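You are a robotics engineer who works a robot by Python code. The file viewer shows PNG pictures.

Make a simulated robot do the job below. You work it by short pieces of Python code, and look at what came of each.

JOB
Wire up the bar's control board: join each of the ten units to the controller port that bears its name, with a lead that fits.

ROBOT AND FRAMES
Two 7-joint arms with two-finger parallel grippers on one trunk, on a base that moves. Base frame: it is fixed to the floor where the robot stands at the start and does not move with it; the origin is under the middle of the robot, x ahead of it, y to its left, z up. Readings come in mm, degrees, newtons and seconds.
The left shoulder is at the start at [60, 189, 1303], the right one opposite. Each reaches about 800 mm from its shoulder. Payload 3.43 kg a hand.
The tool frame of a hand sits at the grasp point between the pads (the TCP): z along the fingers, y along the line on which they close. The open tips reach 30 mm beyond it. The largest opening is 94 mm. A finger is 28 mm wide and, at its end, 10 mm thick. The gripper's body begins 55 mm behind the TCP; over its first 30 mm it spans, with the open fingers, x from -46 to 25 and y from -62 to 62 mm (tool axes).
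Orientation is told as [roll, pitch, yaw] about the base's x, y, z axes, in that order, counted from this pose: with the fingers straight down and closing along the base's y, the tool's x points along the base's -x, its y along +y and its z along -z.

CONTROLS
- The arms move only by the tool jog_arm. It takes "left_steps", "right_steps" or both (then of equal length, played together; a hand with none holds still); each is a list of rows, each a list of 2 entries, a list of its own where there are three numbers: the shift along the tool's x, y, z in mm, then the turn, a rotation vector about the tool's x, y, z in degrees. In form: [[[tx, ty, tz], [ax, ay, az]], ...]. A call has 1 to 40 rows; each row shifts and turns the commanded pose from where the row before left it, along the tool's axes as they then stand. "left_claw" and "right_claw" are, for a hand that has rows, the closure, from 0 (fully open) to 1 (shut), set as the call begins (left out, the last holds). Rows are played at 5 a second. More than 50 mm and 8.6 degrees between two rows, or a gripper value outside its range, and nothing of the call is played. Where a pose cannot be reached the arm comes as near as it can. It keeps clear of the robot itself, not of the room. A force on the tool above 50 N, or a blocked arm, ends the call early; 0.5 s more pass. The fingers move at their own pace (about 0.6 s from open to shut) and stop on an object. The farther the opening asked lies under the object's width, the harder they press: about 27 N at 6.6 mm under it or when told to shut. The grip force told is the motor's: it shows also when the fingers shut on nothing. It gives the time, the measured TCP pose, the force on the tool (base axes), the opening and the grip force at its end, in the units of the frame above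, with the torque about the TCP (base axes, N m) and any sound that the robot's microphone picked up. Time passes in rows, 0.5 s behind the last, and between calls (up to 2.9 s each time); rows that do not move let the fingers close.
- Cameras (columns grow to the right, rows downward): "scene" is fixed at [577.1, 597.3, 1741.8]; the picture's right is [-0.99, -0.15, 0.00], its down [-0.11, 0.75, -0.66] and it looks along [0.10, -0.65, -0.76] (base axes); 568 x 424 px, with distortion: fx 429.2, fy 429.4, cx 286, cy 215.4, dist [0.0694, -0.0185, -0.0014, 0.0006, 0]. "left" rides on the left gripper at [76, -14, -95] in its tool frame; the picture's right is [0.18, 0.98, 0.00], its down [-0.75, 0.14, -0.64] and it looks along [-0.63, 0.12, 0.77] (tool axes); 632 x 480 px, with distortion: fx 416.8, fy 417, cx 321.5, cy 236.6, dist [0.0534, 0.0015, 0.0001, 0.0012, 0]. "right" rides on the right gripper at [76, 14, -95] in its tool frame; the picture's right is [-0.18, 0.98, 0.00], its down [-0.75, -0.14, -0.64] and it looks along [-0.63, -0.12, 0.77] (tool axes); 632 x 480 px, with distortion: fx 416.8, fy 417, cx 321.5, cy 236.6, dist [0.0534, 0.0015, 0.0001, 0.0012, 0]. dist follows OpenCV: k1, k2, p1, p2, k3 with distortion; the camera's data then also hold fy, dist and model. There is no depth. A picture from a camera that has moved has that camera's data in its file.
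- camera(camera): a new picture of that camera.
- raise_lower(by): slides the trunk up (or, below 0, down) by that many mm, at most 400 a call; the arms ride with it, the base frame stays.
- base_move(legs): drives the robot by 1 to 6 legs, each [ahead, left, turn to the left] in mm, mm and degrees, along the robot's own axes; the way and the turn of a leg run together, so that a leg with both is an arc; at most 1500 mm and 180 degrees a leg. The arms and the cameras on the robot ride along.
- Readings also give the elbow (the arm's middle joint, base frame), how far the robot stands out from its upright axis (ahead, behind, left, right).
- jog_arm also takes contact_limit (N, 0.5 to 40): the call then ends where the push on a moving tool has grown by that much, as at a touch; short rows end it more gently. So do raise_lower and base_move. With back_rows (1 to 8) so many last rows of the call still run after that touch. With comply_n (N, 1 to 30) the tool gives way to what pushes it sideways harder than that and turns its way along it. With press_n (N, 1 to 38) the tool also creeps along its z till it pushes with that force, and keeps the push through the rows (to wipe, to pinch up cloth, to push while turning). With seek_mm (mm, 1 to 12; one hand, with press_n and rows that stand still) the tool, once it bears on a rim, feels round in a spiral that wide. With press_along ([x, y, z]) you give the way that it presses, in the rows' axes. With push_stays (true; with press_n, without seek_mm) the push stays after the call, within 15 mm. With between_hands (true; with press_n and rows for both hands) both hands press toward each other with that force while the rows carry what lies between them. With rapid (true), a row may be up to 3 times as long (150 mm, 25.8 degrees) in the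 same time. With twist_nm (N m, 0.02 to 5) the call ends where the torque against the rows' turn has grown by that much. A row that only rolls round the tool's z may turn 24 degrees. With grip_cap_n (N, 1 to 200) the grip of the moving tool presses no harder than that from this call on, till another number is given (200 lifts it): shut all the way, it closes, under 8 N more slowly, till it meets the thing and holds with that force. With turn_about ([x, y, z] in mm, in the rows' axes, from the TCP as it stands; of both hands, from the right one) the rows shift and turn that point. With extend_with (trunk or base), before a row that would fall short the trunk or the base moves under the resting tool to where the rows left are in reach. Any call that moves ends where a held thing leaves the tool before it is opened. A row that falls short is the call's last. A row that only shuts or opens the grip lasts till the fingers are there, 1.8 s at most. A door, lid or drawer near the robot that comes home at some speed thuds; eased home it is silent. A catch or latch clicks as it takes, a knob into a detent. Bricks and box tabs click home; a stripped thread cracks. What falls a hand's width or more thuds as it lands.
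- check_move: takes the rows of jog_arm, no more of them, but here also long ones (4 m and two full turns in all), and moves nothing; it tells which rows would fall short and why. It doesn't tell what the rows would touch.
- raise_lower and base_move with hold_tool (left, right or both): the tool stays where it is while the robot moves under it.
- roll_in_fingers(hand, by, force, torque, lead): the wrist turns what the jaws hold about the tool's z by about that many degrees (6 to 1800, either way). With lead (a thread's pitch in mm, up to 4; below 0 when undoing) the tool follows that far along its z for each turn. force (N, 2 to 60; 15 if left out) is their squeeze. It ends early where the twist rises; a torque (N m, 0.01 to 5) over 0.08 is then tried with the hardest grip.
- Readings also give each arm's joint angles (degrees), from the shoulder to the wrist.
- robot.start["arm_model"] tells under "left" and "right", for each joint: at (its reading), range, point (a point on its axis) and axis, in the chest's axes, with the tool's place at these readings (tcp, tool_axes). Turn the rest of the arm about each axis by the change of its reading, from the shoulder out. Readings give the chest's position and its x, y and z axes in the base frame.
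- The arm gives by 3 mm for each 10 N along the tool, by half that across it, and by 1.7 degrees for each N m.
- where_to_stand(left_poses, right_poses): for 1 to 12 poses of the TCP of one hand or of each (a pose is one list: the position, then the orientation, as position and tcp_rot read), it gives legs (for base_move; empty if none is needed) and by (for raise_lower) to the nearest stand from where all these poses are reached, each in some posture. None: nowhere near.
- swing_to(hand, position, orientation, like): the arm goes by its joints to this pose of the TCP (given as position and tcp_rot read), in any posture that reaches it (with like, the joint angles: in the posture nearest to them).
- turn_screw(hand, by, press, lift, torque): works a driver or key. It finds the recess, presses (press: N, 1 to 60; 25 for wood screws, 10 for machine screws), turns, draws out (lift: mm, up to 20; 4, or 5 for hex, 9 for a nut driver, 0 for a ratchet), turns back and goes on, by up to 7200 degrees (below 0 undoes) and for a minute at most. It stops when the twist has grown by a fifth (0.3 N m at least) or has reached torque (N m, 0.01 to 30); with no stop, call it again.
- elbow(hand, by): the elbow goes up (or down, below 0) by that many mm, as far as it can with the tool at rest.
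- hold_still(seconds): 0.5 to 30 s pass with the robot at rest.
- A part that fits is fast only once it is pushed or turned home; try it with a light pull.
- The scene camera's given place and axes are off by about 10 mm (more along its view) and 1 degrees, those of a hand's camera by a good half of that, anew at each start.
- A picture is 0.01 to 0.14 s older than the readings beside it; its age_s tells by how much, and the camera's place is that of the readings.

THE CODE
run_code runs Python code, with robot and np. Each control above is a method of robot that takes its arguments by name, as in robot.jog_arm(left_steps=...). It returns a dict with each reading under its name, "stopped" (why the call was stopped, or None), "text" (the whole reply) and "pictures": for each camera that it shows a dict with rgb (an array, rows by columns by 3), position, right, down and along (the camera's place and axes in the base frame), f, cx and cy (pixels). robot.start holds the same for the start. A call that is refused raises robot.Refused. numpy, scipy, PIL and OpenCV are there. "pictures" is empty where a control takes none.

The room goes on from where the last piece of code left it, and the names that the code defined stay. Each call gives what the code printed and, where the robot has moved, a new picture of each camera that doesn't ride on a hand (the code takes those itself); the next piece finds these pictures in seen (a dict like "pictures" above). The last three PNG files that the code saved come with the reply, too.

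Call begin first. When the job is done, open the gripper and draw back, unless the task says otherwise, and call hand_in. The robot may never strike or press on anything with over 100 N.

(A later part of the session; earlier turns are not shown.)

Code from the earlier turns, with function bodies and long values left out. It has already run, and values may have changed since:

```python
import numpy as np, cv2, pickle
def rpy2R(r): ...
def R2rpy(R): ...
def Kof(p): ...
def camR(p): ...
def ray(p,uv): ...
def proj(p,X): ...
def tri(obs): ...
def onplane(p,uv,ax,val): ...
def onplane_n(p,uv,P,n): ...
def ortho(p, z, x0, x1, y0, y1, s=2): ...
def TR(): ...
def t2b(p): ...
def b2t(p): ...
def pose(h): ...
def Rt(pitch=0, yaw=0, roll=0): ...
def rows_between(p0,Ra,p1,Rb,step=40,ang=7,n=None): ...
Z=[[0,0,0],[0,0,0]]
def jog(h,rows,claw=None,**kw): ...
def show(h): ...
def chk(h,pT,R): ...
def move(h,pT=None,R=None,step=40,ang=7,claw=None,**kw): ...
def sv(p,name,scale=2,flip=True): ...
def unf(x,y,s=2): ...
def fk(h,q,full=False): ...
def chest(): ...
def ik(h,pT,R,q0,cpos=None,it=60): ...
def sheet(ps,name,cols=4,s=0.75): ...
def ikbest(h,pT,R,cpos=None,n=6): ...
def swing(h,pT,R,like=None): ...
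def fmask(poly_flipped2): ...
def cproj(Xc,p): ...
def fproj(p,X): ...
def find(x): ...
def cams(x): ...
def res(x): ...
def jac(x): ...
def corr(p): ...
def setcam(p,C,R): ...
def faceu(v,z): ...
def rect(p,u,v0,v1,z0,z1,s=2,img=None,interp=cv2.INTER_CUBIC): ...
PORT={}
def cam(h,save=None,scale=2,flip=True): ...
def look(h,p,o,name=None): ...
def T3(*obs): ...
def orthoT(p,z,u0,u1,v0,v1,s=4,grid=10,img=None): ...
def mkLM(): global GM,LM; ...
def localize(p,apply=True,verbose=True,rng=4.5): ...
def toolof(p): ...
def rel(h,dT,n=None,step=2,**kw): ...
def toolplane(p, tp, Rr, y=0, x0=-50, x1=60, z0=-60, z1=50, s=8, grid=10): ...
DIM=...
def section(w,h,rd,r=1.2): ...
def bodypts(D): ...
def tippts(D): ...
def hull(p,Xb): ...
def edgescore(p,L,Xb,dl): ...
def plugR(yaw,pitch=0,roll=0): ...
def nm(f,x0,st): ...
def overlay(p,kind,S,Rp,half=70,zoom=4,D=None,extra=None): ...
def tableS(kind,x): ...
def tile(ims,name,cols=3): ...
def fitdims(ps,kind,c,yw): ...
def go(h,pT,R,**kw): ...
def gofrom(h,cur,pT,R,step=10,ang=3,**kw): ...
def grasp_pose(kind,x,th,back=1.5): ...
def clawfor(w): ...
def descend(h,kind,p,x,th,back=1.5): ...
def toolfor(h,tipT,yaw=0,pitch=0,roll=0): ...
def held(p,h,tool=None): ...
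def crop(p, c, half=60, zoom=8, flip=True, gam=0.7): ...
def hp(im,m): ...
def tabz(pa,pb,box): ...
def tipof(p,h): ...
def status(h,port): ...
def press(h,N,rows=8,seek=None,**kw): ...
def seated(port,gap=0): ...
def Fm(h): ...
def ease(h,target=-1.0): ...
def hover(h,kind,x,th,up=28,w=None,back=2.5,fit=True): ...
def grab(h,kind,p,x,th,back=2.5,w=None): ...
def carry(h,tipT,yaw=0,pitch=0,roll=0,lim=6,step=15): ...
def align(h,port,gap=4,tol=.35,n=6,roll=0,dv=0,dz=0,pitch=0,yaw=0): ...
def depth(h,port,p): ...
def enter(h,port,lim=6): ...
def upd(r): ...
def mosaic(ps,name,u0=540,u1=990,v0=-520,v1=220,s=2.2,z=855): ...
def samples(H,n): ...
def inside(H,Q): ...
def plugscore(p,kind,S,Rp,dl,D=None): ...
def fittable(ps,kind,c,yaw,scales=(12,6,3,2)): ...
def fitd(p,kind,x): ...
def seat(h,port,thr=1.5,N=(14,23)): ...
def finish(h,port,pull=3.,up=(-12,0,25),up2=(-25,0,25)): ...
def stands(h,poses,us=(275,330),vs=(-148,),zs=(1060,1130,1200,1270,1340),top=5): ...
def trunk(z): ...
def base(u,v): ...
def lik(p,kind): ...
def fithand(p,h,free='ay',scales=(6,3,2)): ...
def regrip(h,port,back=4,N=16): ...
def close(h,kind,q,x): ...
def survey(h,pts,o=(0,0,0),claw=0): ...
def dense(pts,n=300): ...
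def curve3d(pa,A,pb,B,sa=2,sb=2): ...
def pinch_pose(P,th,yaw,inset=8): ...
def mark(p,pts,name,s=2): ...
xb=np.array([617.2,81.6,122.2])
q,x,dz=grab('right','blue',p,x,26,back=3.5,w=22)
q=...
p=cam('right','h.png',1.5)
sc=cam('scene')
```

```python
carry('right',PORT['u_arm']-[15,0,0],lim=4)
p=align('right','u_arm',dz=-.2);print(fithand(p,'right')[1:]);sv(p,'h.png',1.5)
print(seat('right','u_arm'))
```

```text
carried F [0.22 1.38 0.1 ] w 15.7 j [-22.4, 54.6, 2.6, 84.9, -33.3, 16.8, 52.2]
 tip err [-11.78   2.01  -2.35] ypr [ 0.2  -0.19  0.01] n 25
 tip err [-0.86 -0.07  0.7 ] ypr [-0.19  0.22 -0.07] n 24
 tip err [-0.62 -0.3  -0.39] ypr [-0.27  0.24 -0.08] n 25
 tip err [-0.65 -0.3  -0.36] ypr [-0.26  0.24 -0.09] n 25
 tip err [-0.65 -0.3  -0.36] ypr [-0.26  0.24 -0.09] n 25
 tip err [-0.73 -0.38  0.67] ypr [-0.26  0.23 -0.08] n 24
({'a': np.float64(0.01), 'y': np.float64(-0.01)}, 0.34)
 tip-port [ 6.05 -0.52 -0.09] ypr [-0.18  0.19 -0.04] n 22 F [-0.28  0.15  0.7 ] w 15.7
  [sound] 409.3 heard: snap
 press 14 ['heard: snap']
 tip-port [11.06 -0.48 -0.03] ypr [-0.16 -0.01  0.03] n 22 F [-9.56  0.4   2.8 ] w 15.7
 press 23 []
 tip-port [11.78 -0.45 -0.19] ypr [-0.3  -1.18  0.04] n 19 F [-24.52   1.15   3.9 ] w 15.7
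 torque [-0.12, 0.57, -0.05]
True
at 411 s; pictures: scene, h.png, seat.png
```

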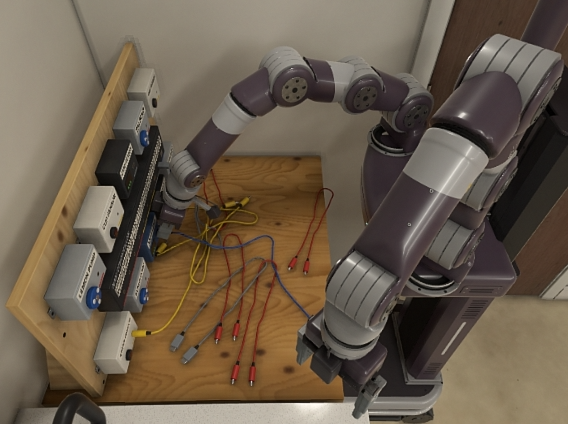

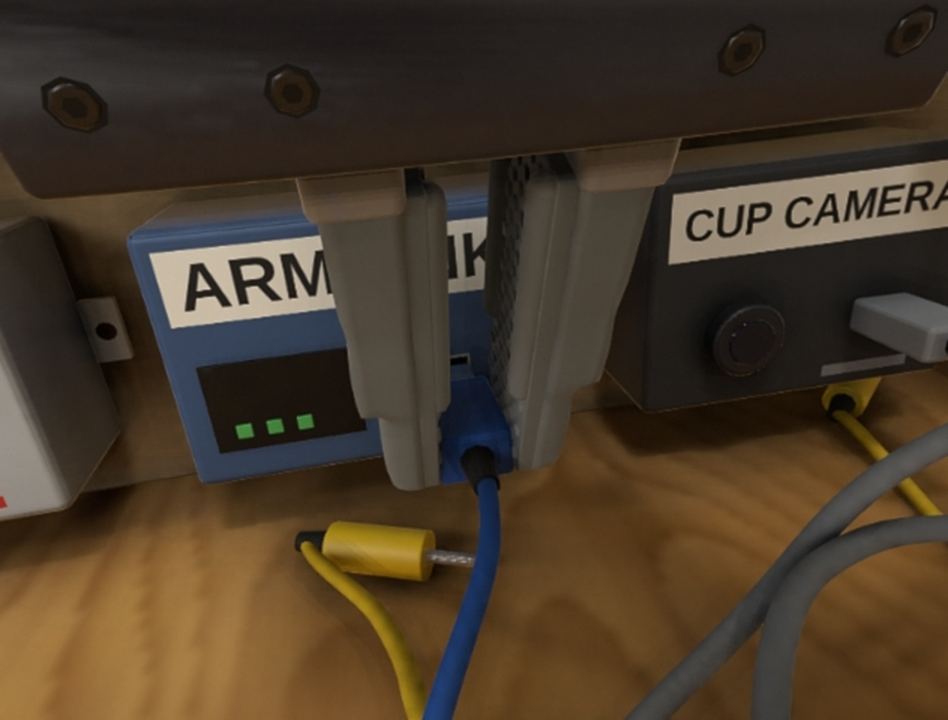

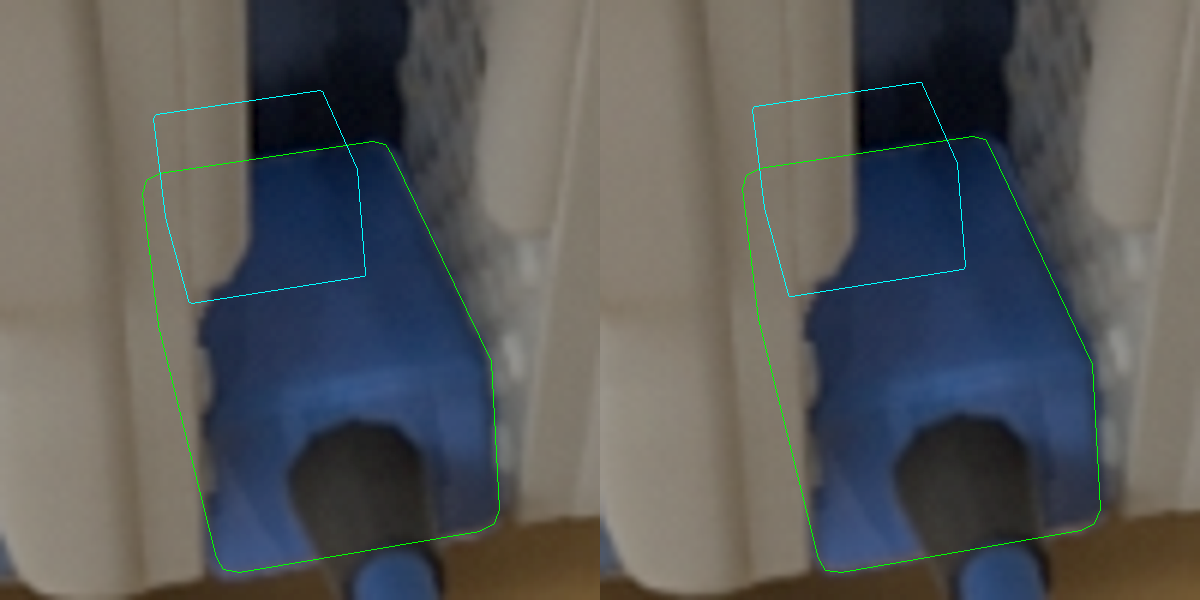

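```python
p=finish('right','u_arm')
go('right',[850,-200,1020],Rt(15,10));jog('right',[Z]*2,claw=0);pb=cam('right','r.png');localize(pb)
```

```text
tip-port [11.64 -0.44 -0.  ] ypr [-0.37  0.21 -0.04] n 22 F [ 0.56 -0.29  2.6 ] w 15.7
 tip-port [11.62 -0.43  0.  ] ypr [-0.38  0.38  0.  ] n 22 F [3.07 0.22 1.8 ] w 15.7
 tip-port [11.58 -0.43 -0.05] ypr [-0.44 -0.   -0.11] n 22 F [-5.69 -2.04  2.9 ] w 15.7
loc n 48 d [ 0.95 -0.49  0.82 -0.02 -0.09 -0.09] res 0.04
at 427 s; pictures: scene, h.png, fit.png, r.png
```

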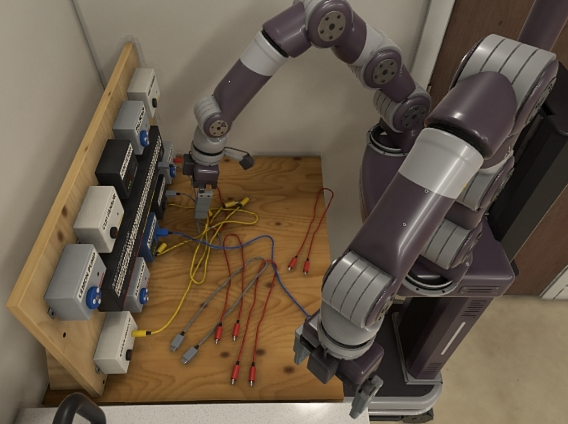

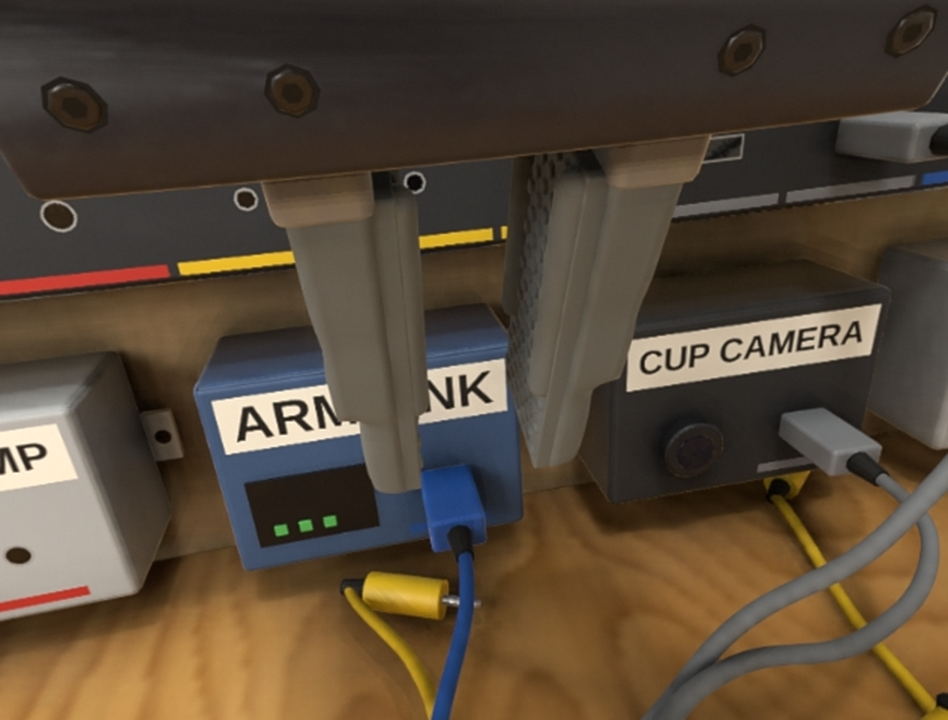

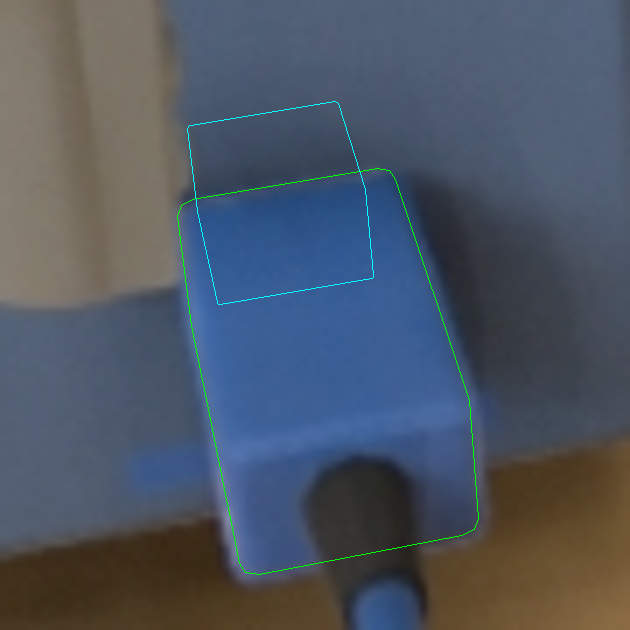

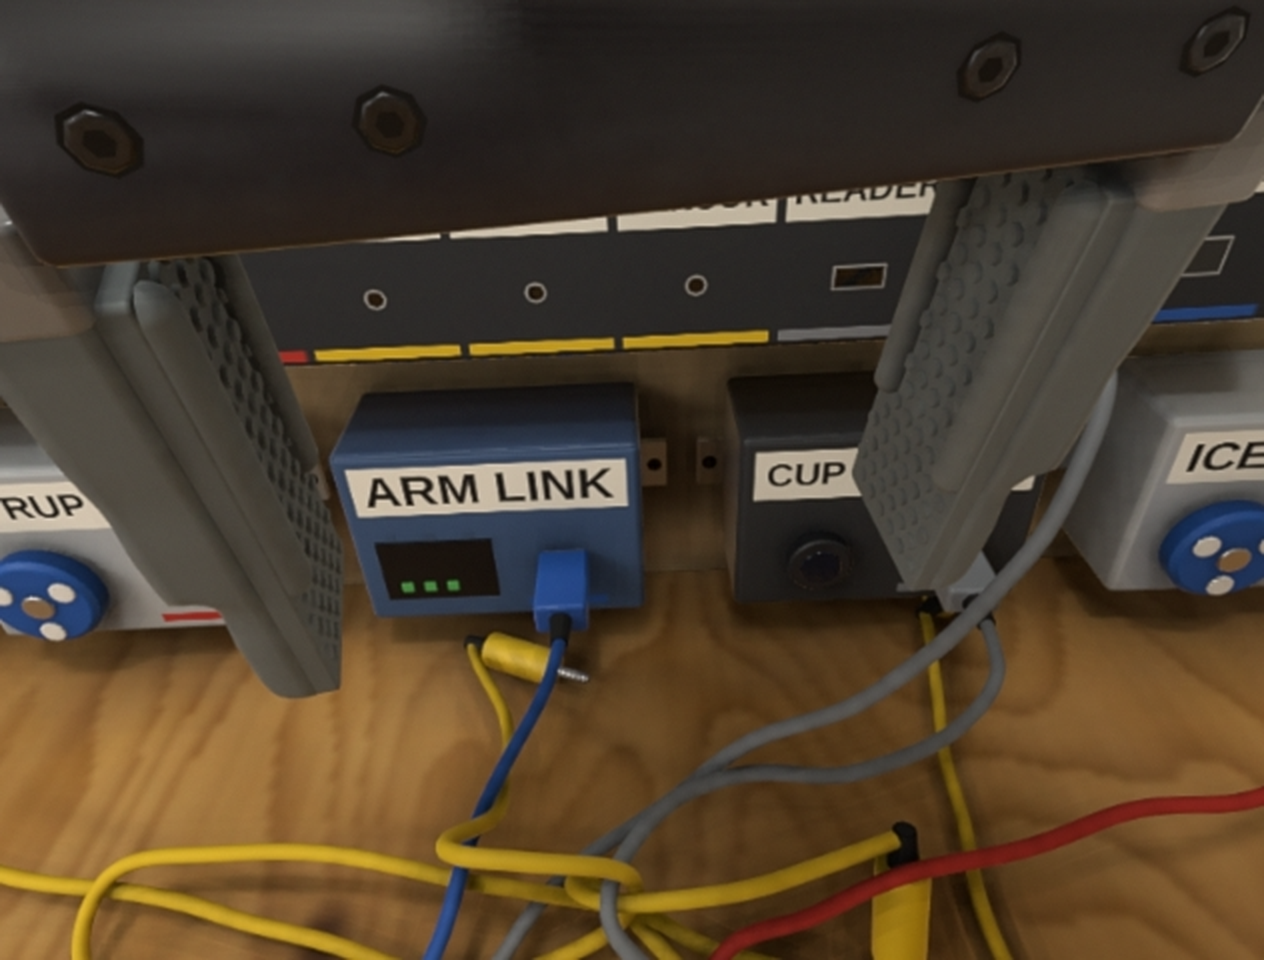

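```python
jog('right',[Z]*2,claw=clawfor(60));go('right',[880,-120,1000],Rt(20,-25));jog('right',[Z]*2);pa=cam('right','l.png');localize(pa);show('right')
```

```text
loc n 37 d [-0.25 -0.32  0.83 -0.05 -0.12 -0.17] res 0.05
right T [ 881.05 -120.81 1001.2 ] rpyT [  0.2 -20.2 -25.1] F [0.43 0.13 0.2 ] w 60.2 g 0.1 j [-31.5, 51.3, -2.7, 78.5, -24.4, 43.8, 72.7] t 430.3
at 430 s; pictures: scene, l.png
```

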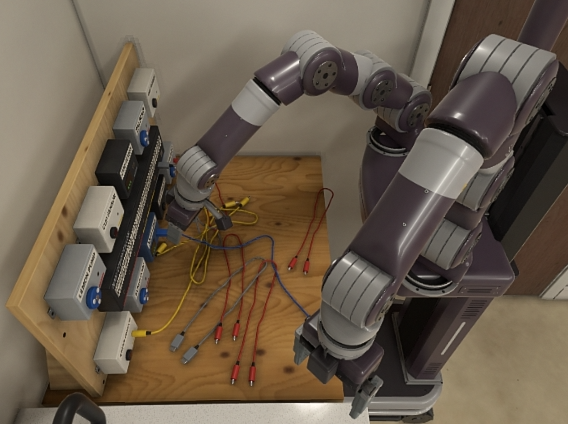

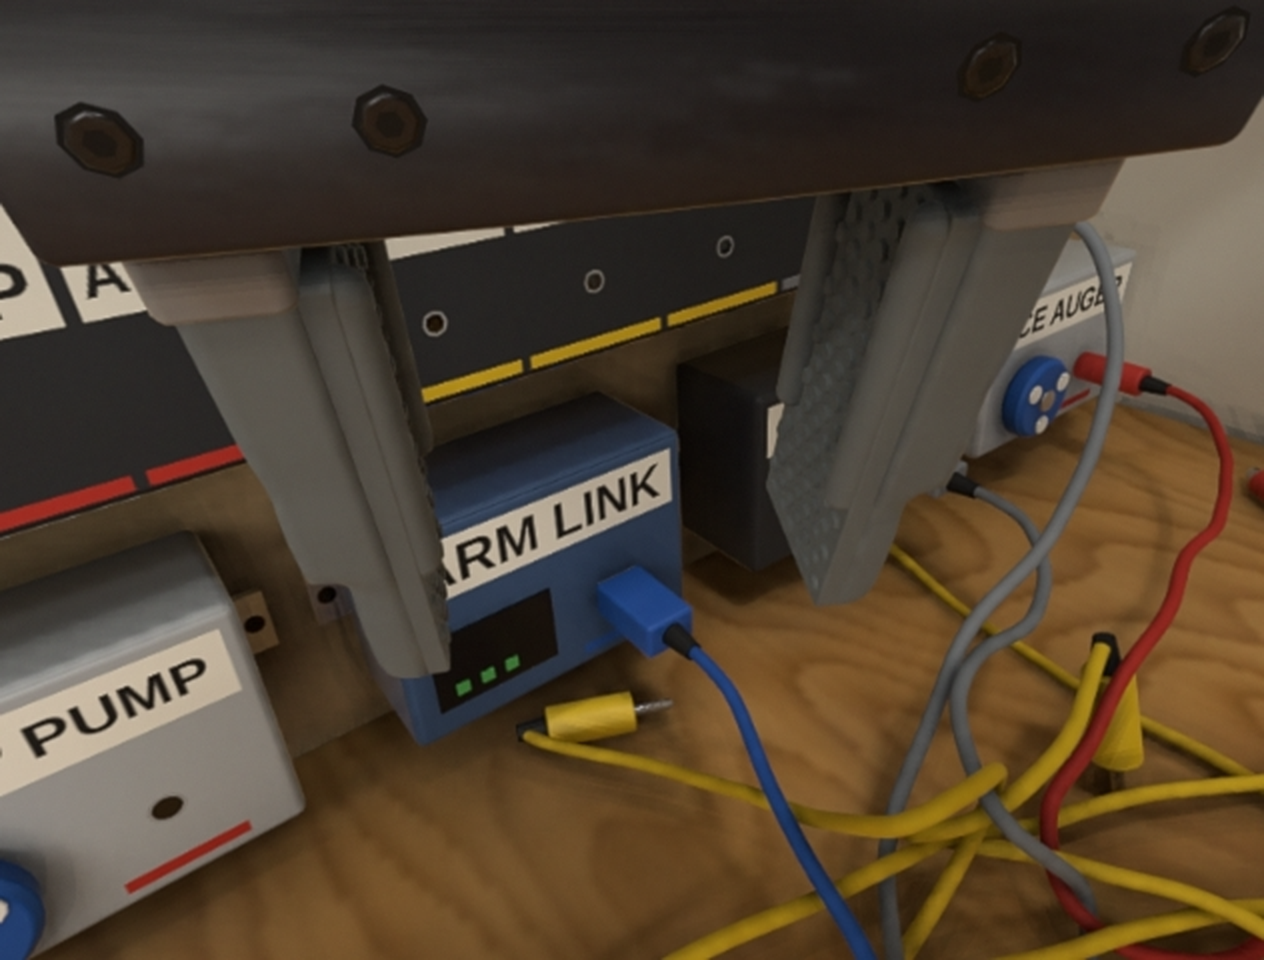

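```python
curve3d(pa,[(527,736),(570,750),(620,761),(680,778),(740,793),(820,820),(880,827),(940,808),(995,775)],pb,[(472,645),(485,680),(500,708),(508,745),(503,790),(490,822),(447,842),(470,858),(540,862),(620,872)])
print('blue');curve3d(pa,[(695,652),(730,695),(760,770),(800,850),(850,925)],pb,[(559,640),(548,685),(520,740),(485,800),(460,875),(437,950)])
print(fittable([pa,pb],'yel',(955,-160),-115))
```

```text
(527, 736) [([971.0, -135.0, 856.0], np.float64(0.3))]
(570, 750) [([954.0, -141.0, 860.0], np.float64(0.3))]
(620, 761) [([938.0, -149.0, 863.0], np.float64(0.2))]
(680, 778) [([918.0, -156.0, 870.0], np.float64(0.4))]
(740, 793) [([897.0, -159.0, 881.0], np.float64(0.1))]
(820, 820) [([872.0, -160.0, 896.0], np.float64(0.1))]
(880, 827) [([854.0, -155.0, 916.0], np.float64(0.1)), ([867.0, -175.0, 887.0], np.float64(-0.1)), ([876.0, -189.0, 866.0], np.float64(0.1))]
(940, 808) [([846.0, -162.0, 924.0], np.float64(0.1)), ([852.0, -172.0, 911.0], np.float64(-0.1))]
(995, 775) [([839.0, -163.0, 940.0], np.float64(0.1)), ([845.0, -177.0, 923.0], np.float64(-0.0))]
blue
(695, 652) [([932.0, -174.0, 896.0], np.float64(0.2))]
(730, 695) [([914.0, -171.0, 895.0], np.float64(0.0))]
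(760, 770) [([893.0, -161.0, 892.0], np.float64(0.2))]
(800, 850) [([872.0, -154.0, 890.0], np.float64(0.2))]
(850, 925) [([855.0, -151.0, 887.0], np.float64(0.2))]
(array([ 964.89, -154.88, -114.83]), np.float64(0.3280118703842163))
at 430 s; pictures: none, as the robot has not moved
```

```python
Rq=Rt(24,-12,-12)
def corner_pose(Pc,R): return np.array(Pc,float)-b2t(R@[14,0,30])
g=corner_pose([929,-143,854.5],Rq)
go('right',g+[-12,12,60],Rq,claw=clawfor(22));go('right',g+[-4,4,22],Rq,step=10,contact_limit=4);jog('right',[Z]);p=cam('right');localize(p);show('right');print(g,b2t(toolof(p)[0]))
mark(p,[(971,-135,856),(954,-141,860),(938,-149,863),(918,-156,870),(897,-159,881),(929,-143,850)],'r.png')
```

```text
loc n 19 d [-1.76  1.33  0.46 -0.03 -0.06 -0.03] res 0.05
right T [ 927.05 -132.76  908.7 ] rpyT [-12.9 -23.5  -6.7] F [-0.47 -0.43  0.6 ] w 22.2 g 0.0 j [-30.7, 69.8, -2.7, 61.3, -34.9, 46.2, 63.3] t 433.7
[ 931.01 -136.39  886.88] [ 926.99 -132.28  910.01]
at 434 s; pictures: scene, r.png
```

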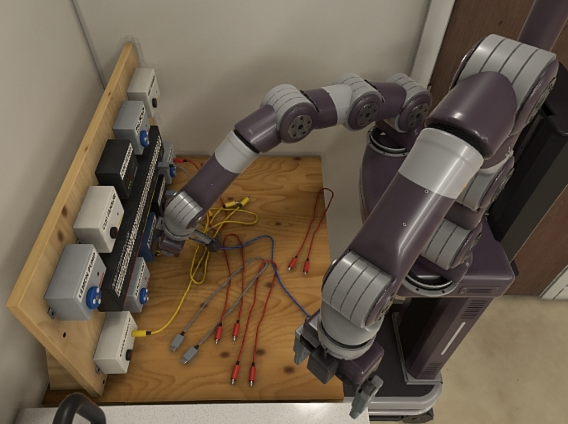

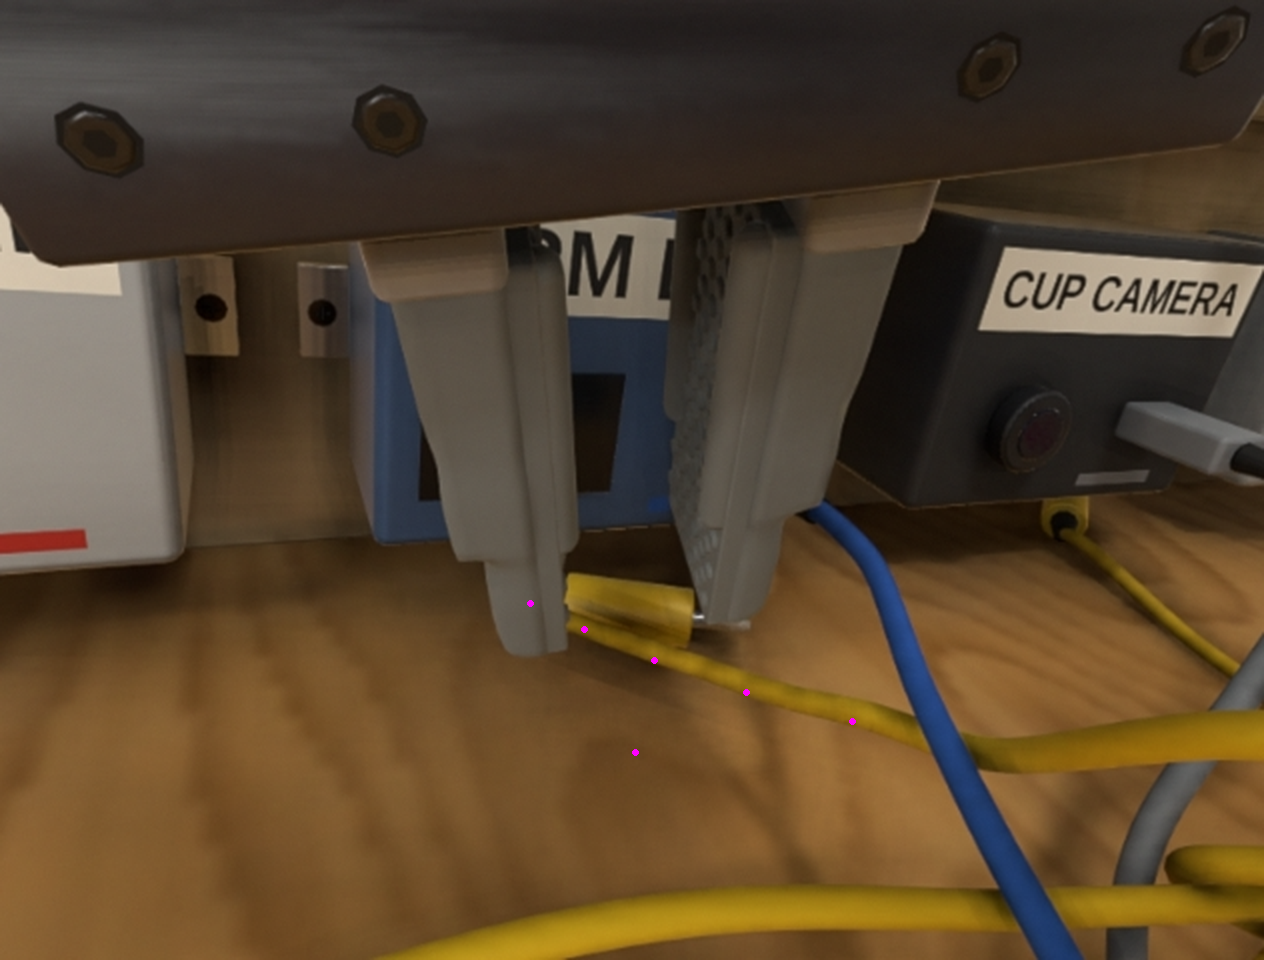

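```python
Rq=Rt(24,3,-17);g=corner_pose([928,-149.5,856.5],Rq)
go('right',g+[-2,6,22],Rq,step=6,ang=4,contact_limit=4);jog('right',[Z]);p=cam('right');localize(p)
r=gofrom('right',toolof(p),g,Rq,step=2.5,contact_limit=3);p1=cam('right');localize(p1);print(g,b2t(toolof(p1)[0]))
jog('right',[Z]*4,claw=1);show('right');p2=cam('right');sheet([p1,p2],'sh.png',2,1.3)
```

```text
loc n 13 d [-0.75 -0.49  0.81 -0.   -0.08 -0.03] res 0.06
loc n 6 d [-1.49  0.87  1.03 -0.03 -0.02 -0.09] res 0.06
[ 928.08 -139.8   888.15] [ 926.93 -140.85  888.28]
right T [ 926.92 -141.85  889.1 ] rpyT [-18.9 -23.   10.4] F [0.15 0.28 0.4 ] w 2.4 g 27.2 j [-30.2, 68.3, 0.6, 65.8, -43.5, 38.3, 56.6] t 438.9
at 439 s; pictures: scene, sh.png
```

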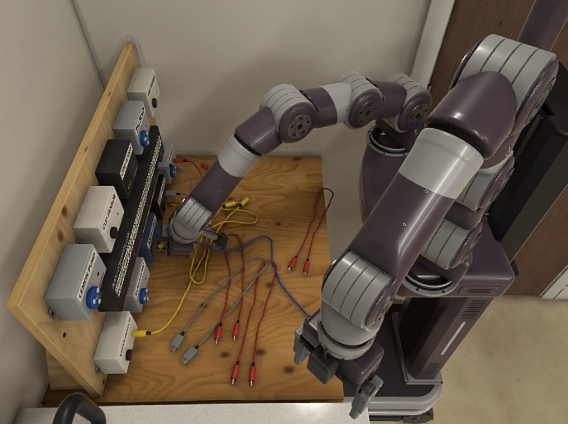

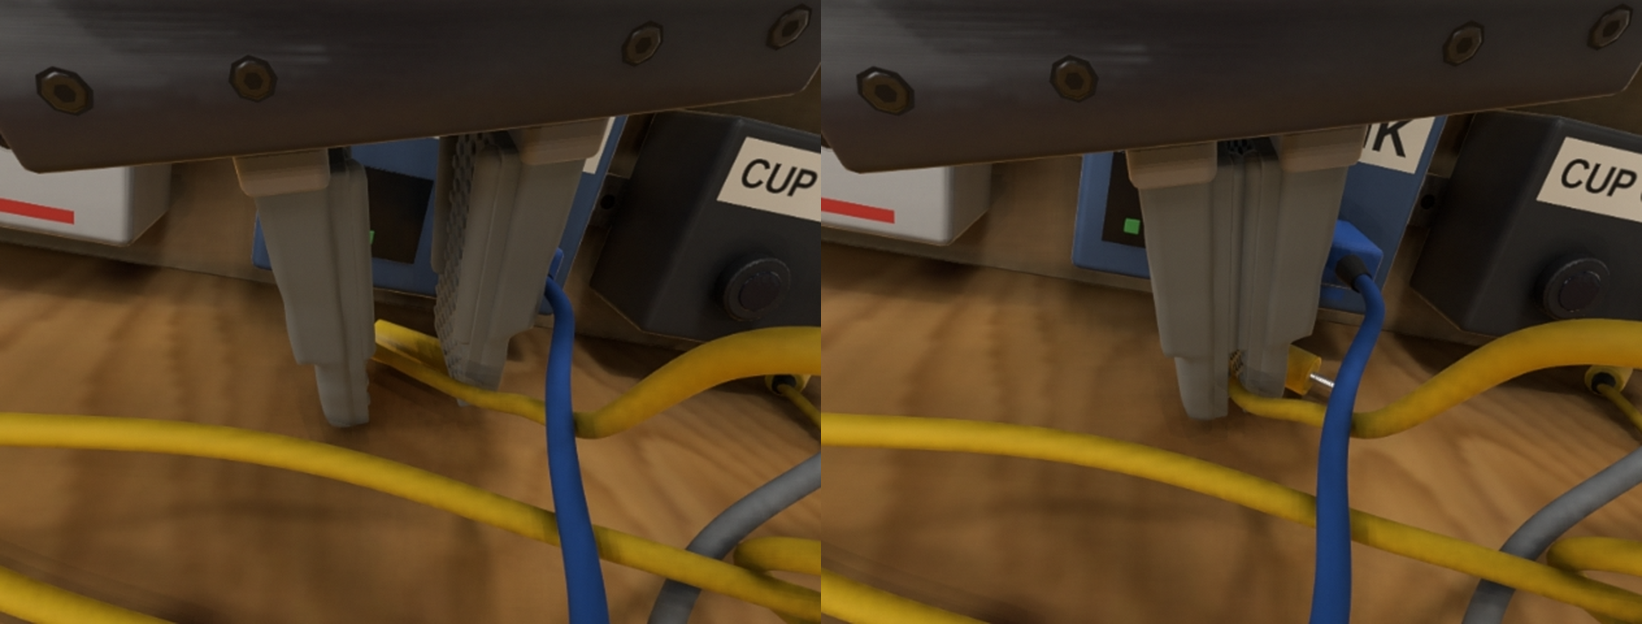

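```python
ims=[]
for Pc,o in (([920,-122,858],(24,12,-8)),([918,-78,857],(24,30,0)),([898,-70,856],(24,35,0)),([876,-68,855],(24,35,0))):
    Rq=Rt(*o);go('right',corner_pose(Pc,Rq),Rq,step=7,ang=4,contact_limit=4);show('right');ims.append(crop(cam('scene'),(180,270),45,6,flip=False,gam=.9))
tile(ims,'sh.png',2);p=cam('right','h.png',1.5)
```

```text
right T [ 920.86 -116.18  890.2 ] rpyT [ -8.3 -23.7  15.4] F [-0.39  1.38  0.7 ] w 2.4 g 26.5 j [-28.7, 63.9, 1.6, 72.0, -33.4, 24.7, 43.2] t 440.4
right T [918.89 -78.11 890.1 ] rpyT [ -0.2 -23.8  30.1] F [-0.57 -0.42  0.5 ] w 2.4 g 26.9 j [-27.2, 66.3, -1.4, 71.2, 3.2, 20.1, -6.0] t 442.6
right T [898.68 -68.33 890.5 ] rpyT [  0.3 -24.1  34.7] F [ 0.38 -0.16 -0.2 ] w 2.4 g 27.0 j [-28.2, 63.2, 0.6, 75.5, 10.6, 16.9, -16.2] t 444.0
right T [875.51 -68.2  886.6 ] rpyT [ -0.2 -23.8  35.3] F [ 0.75  0.29 -0.8 ] w 2.4 g 26.5 j [-29.6, 60.0, 2.8, 80.6, 10.4, 13.0, -15.7] t 445.3
at 445 s; pictures: scene, sh.png, h.png
```

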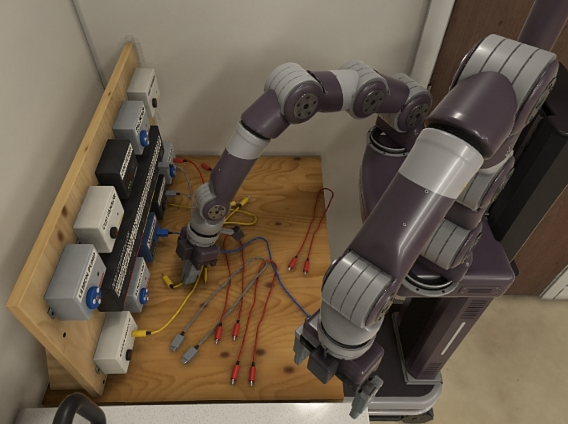

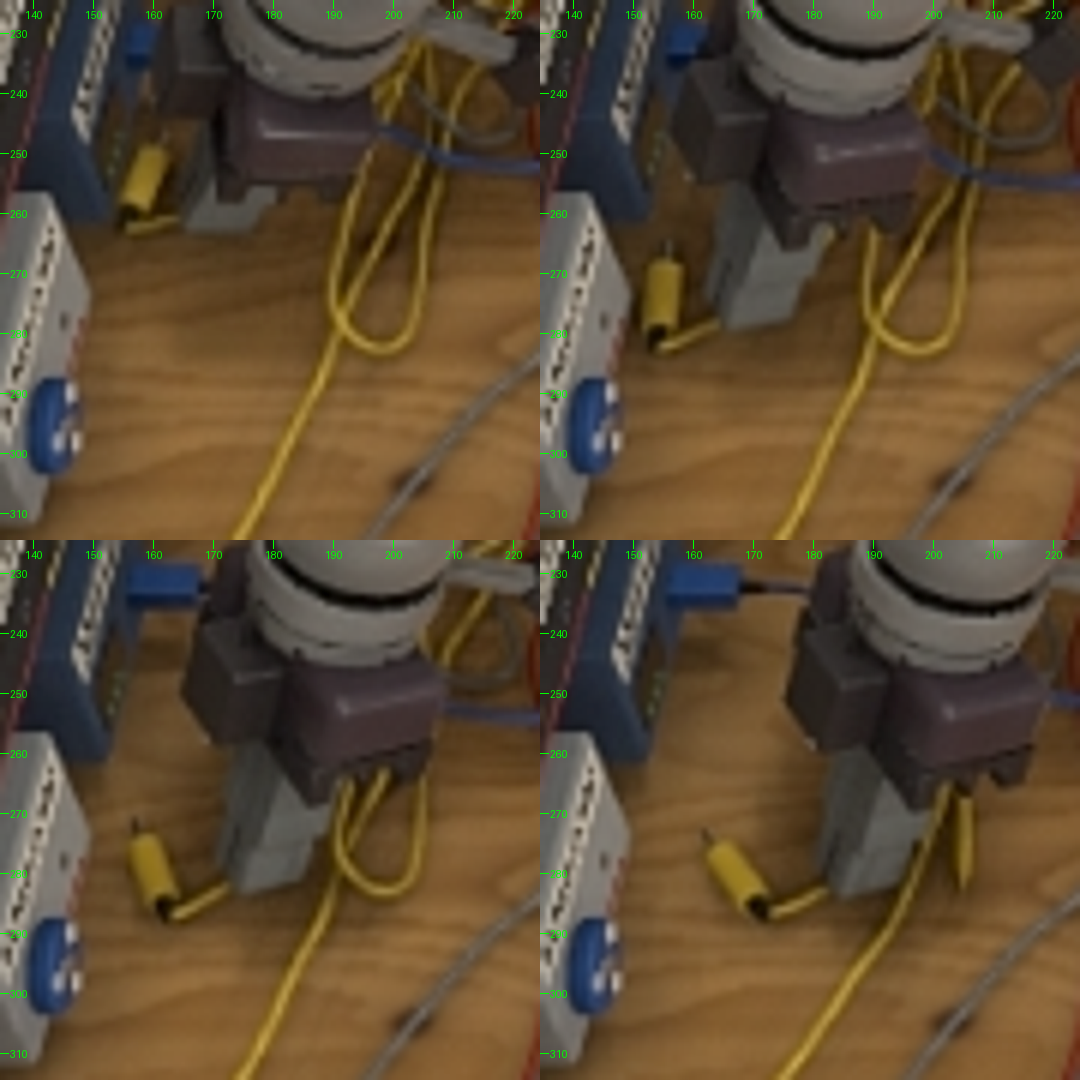

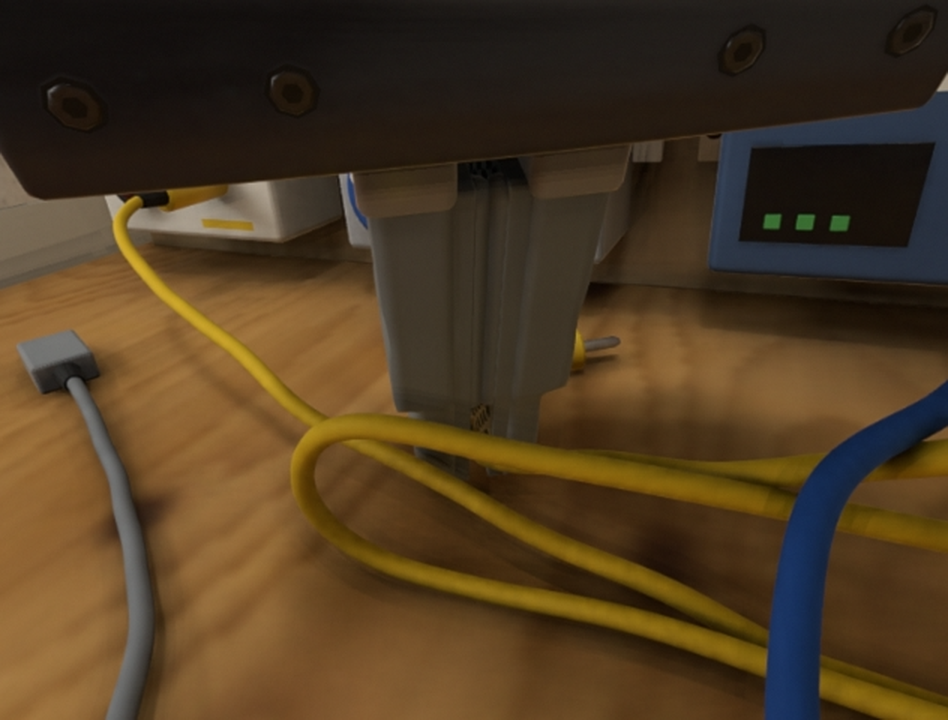

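```python
Rq=Rt(22,40,0);go('right',corner_pose([860,-90,854],Rq),Rq,step=6,ang=4,contact_limit=4);show('right');i1=crop(cam('scene'),(180,270),45,6,flip=False,gam=.9)
jog('right',[Z]*3,claw=clawfor(12));i2=crop(cam('scene'),(180,270),45,6,flip=False,gam=.9)
rel('right',[0,0,30],step=5);rel('right',[0,0,70],step=15);show('right');i3=crop(cam('scene'),(180,270),45,6,flip=False,gam=.9);tile([i1,i2,i3],'sh.png')
go('right',[850,-110,1010],Rt(15,10),claw=0.1);jog('right',[Z]);p=cam('right','h.png',2);localize(p)
```

```text
right T [863.77 -88.01 887.9 ] rpyT [  0.3 -22.3  39.8] F [ 0.02 -0.51  0.3 ] w 2.4 g 27.1 j [-27.2, 55.9, 6.2, 83.7, 22.7, 13.4, -34.0] t 447.0
right T [863.31 -90.87 988.4 ] rpyT [  0.3 -22.2  39.7] F [ 1.18  1.03 -0.1 ] w 11.7 g 0.0 j [-27.1, 44.9, 2.0, 88.1, 12.9, 23.8, -23.8] t 450.8
loc n 48 d [-0.22 -0.08  1.63 -0.02  0.02 -0.05] res 0.05
at 453 s; pictures: scene, sh.png, h.png
```

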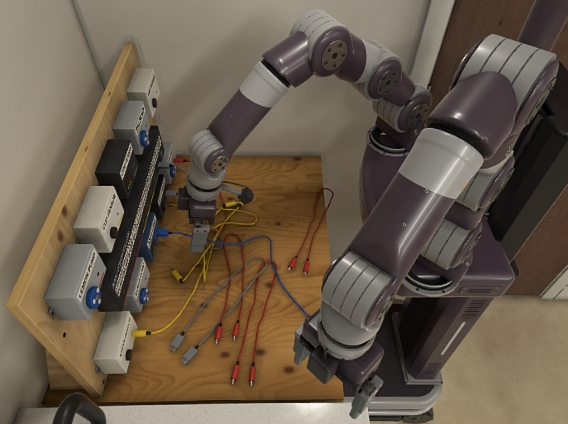

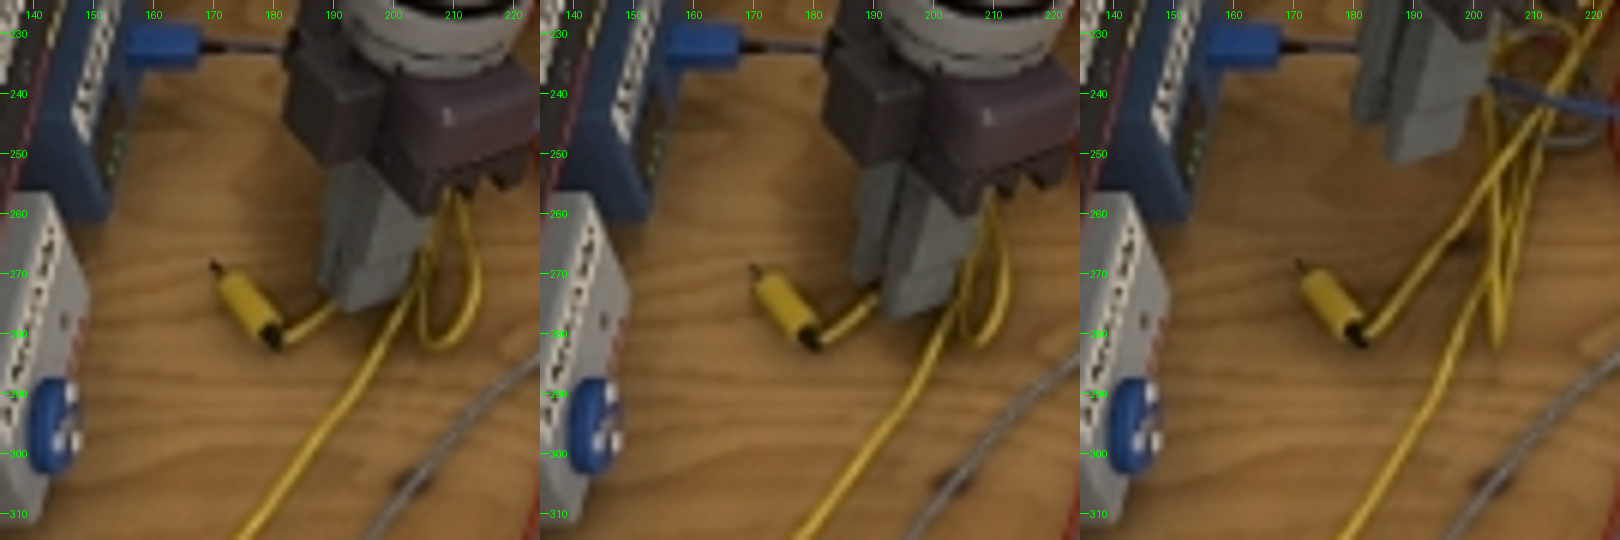

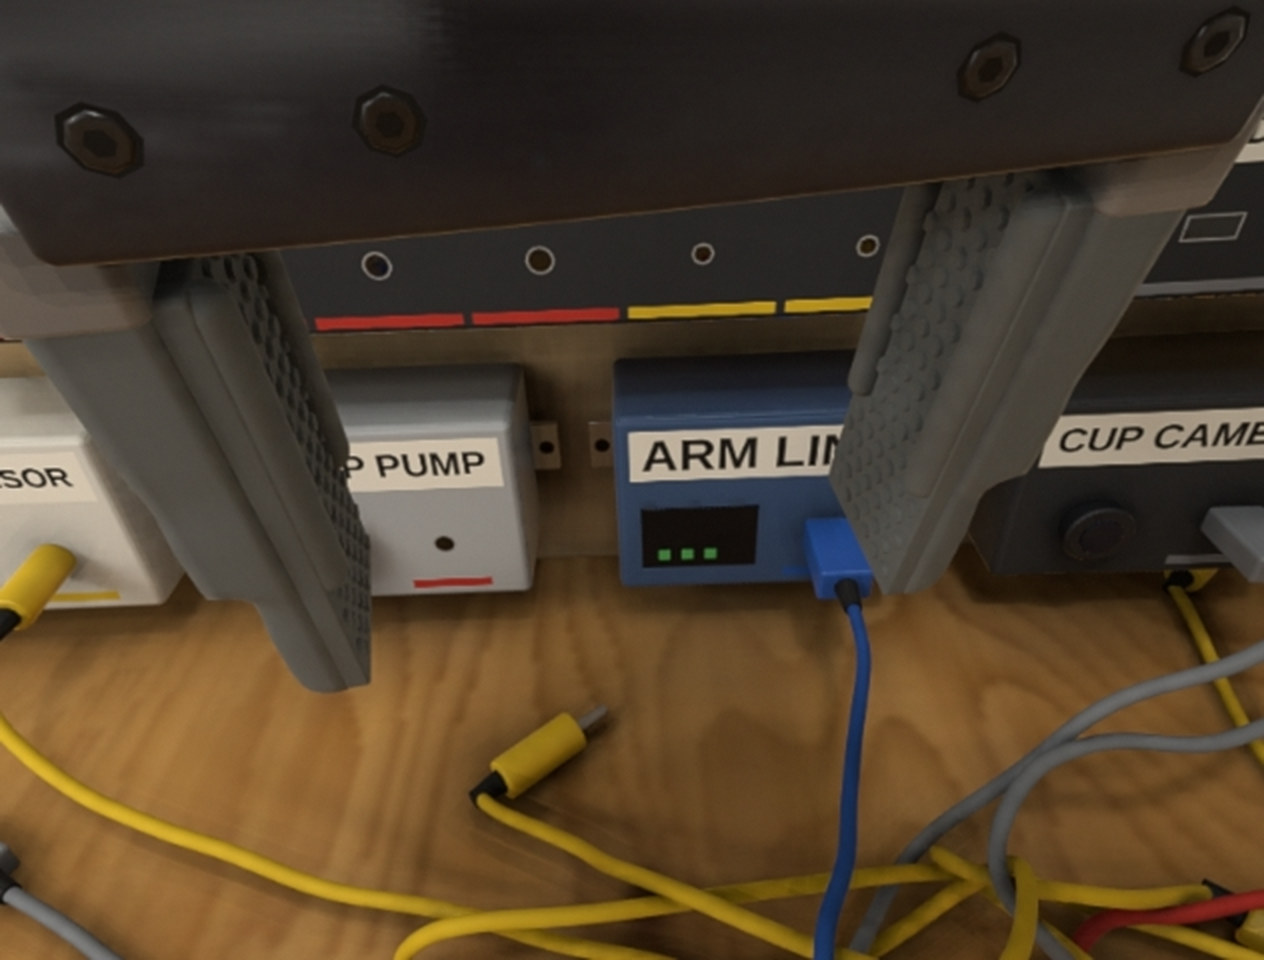

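```python
x,s=fittable([p],'yel',b2t(onplane(p,unf(537,755),2,856))[:2],-45);print(x,s)
def park(h):
    if h=='right': go('right',[680,-385,1090],Rt(5))
    else: go('left',[640,170,1130],Rt(5,25))
park('right')
go('left',[760,20,1060],Rt(15,-10));go('left',[880,-55,980],Rt(27,x[2]),claw=clawfor(35))
p,x=hover('left','yel',x,27);show('left')
```

```text
[913.53 -74.49 -49.92] 0.6012924953062762
fit [916.8  -76.69 -50.26] 0.52
left T [902.6  -59.53 912.  ] rpyT [  0.  -27.2 -49.9] F [ 0.83  0.78 -0.2 ] w 34.9 g 0.1 j [-1.2, 45.2, 19.5, 80.6, 53.2, 25.2, -95.5] t 461.2
at 461 s; pictures: scene, h.png, fit.png
```

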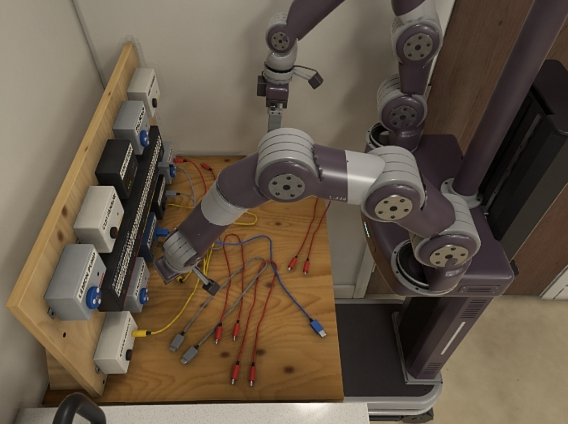

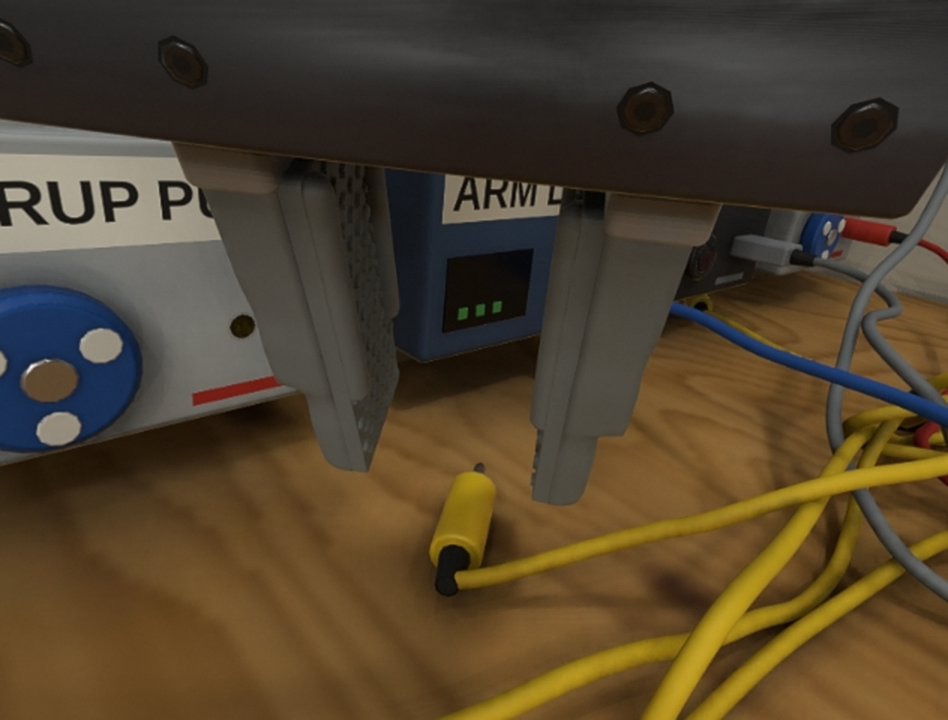

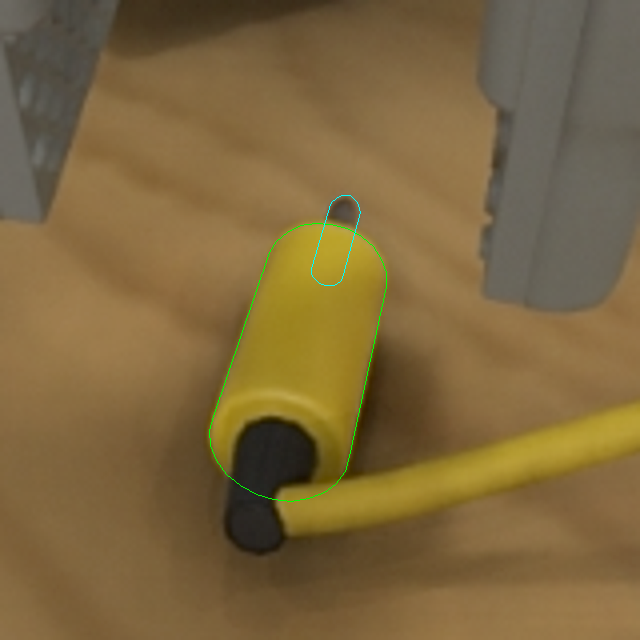

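```python
q,x,dz=grab('left','yel',p,x,27,back=2.5,w=21)
if abs(dz)<2.5: q=close('left','yel',q,x)
else: sv(q,'h.png',1.5)
```

```text
fit2 [915.48 -75.17 -50.13] 0.57
 touch True [904.64 -63.81 882.11] want [904.16 -65.8  882.89] read z 884.0
 at touch [916.4  -72.82 -49.91] 0.63 dz -0.1 S [-14.03   3.31  35.79]
 width 11.4 27.2 corner ahead of shoulder -2.6
 F [ 0.71 -0.01 -0.1 ] 11.4 in hand ({'a': np.float64(0.19), 'y': np.float64(-0.1)}, 0.45)
at 468 s; pictures: scene, fit.png
```

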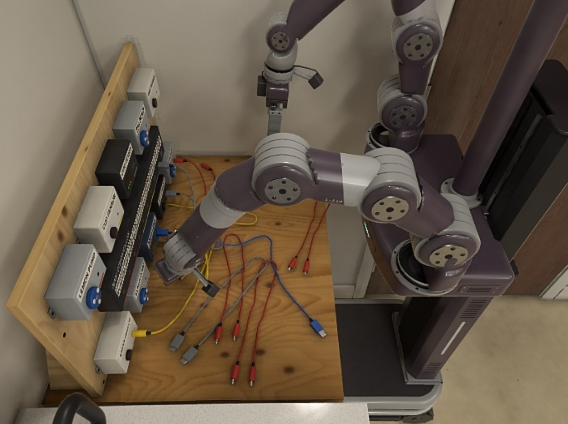

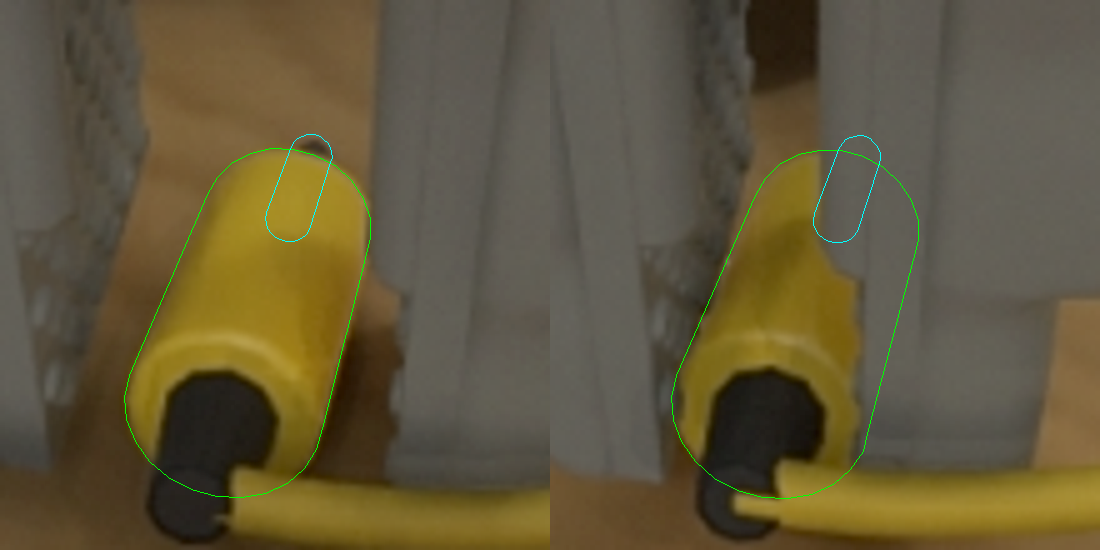

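```python
carry('left',[930,-105,930],-35,lim=4);carry('left',[940,-150,985],-10,lim=4);carry('left',PORT['c_straw']-[16,0,0],lim=4)
p=align('left','c_straw',dz=.3,tol=.45);print(fithand(p,'left')[1:],fithand(p,'left','ayp')[1:]);sv(p,'h.png',1.5);overlay(p,'yel',*held(p,'left'),half=50,zoom=7,extra=t2b(PORT['c_straw'])).save('fit.png')
```

```text
carried F [ 0.33  0.15 -0.5 ] w 11.4 j [-6.6, 38.6, 15.1, 90.4, 46.7, 17.2, -71.2]
 carried F [0.53 0.12 0.4 ] w 11.4 j [-19.7, 41.1, 0.3, 95.4, -15.2, 17.4, 23.8]
 carried F [0.21 0.07 0.1 ] w 11.4 j [-24.7, 44.7, -1.2, 86.6, -24.6, 27.3, 44.9]
 tip err [-11.71  -2.28   0.99] ypr [ 0.01  0.22 -0.16] n 111
 tip err [-0.3   0.29 -1.89] ypr [ 0.17 -0.07  0.09] n 99
 tip err [-0.12 -0.15 -1.22] ypr [ 0.18 -0.09  0.1 ] n 104
 tip err [-0.03 -0.2  -0.08] ypr [ 0.17 -0.08  0.09] n 105
({'a': np.float64(0.63), 'y': np.float64(-0.32)}, 0.12) ({'a': np.float64(0.47), 'y': np.float64(-0.18), 'p': np.float64(-1.59)}, 0.13)
at 479 s; pictures: scene, h.png, fit.png
```

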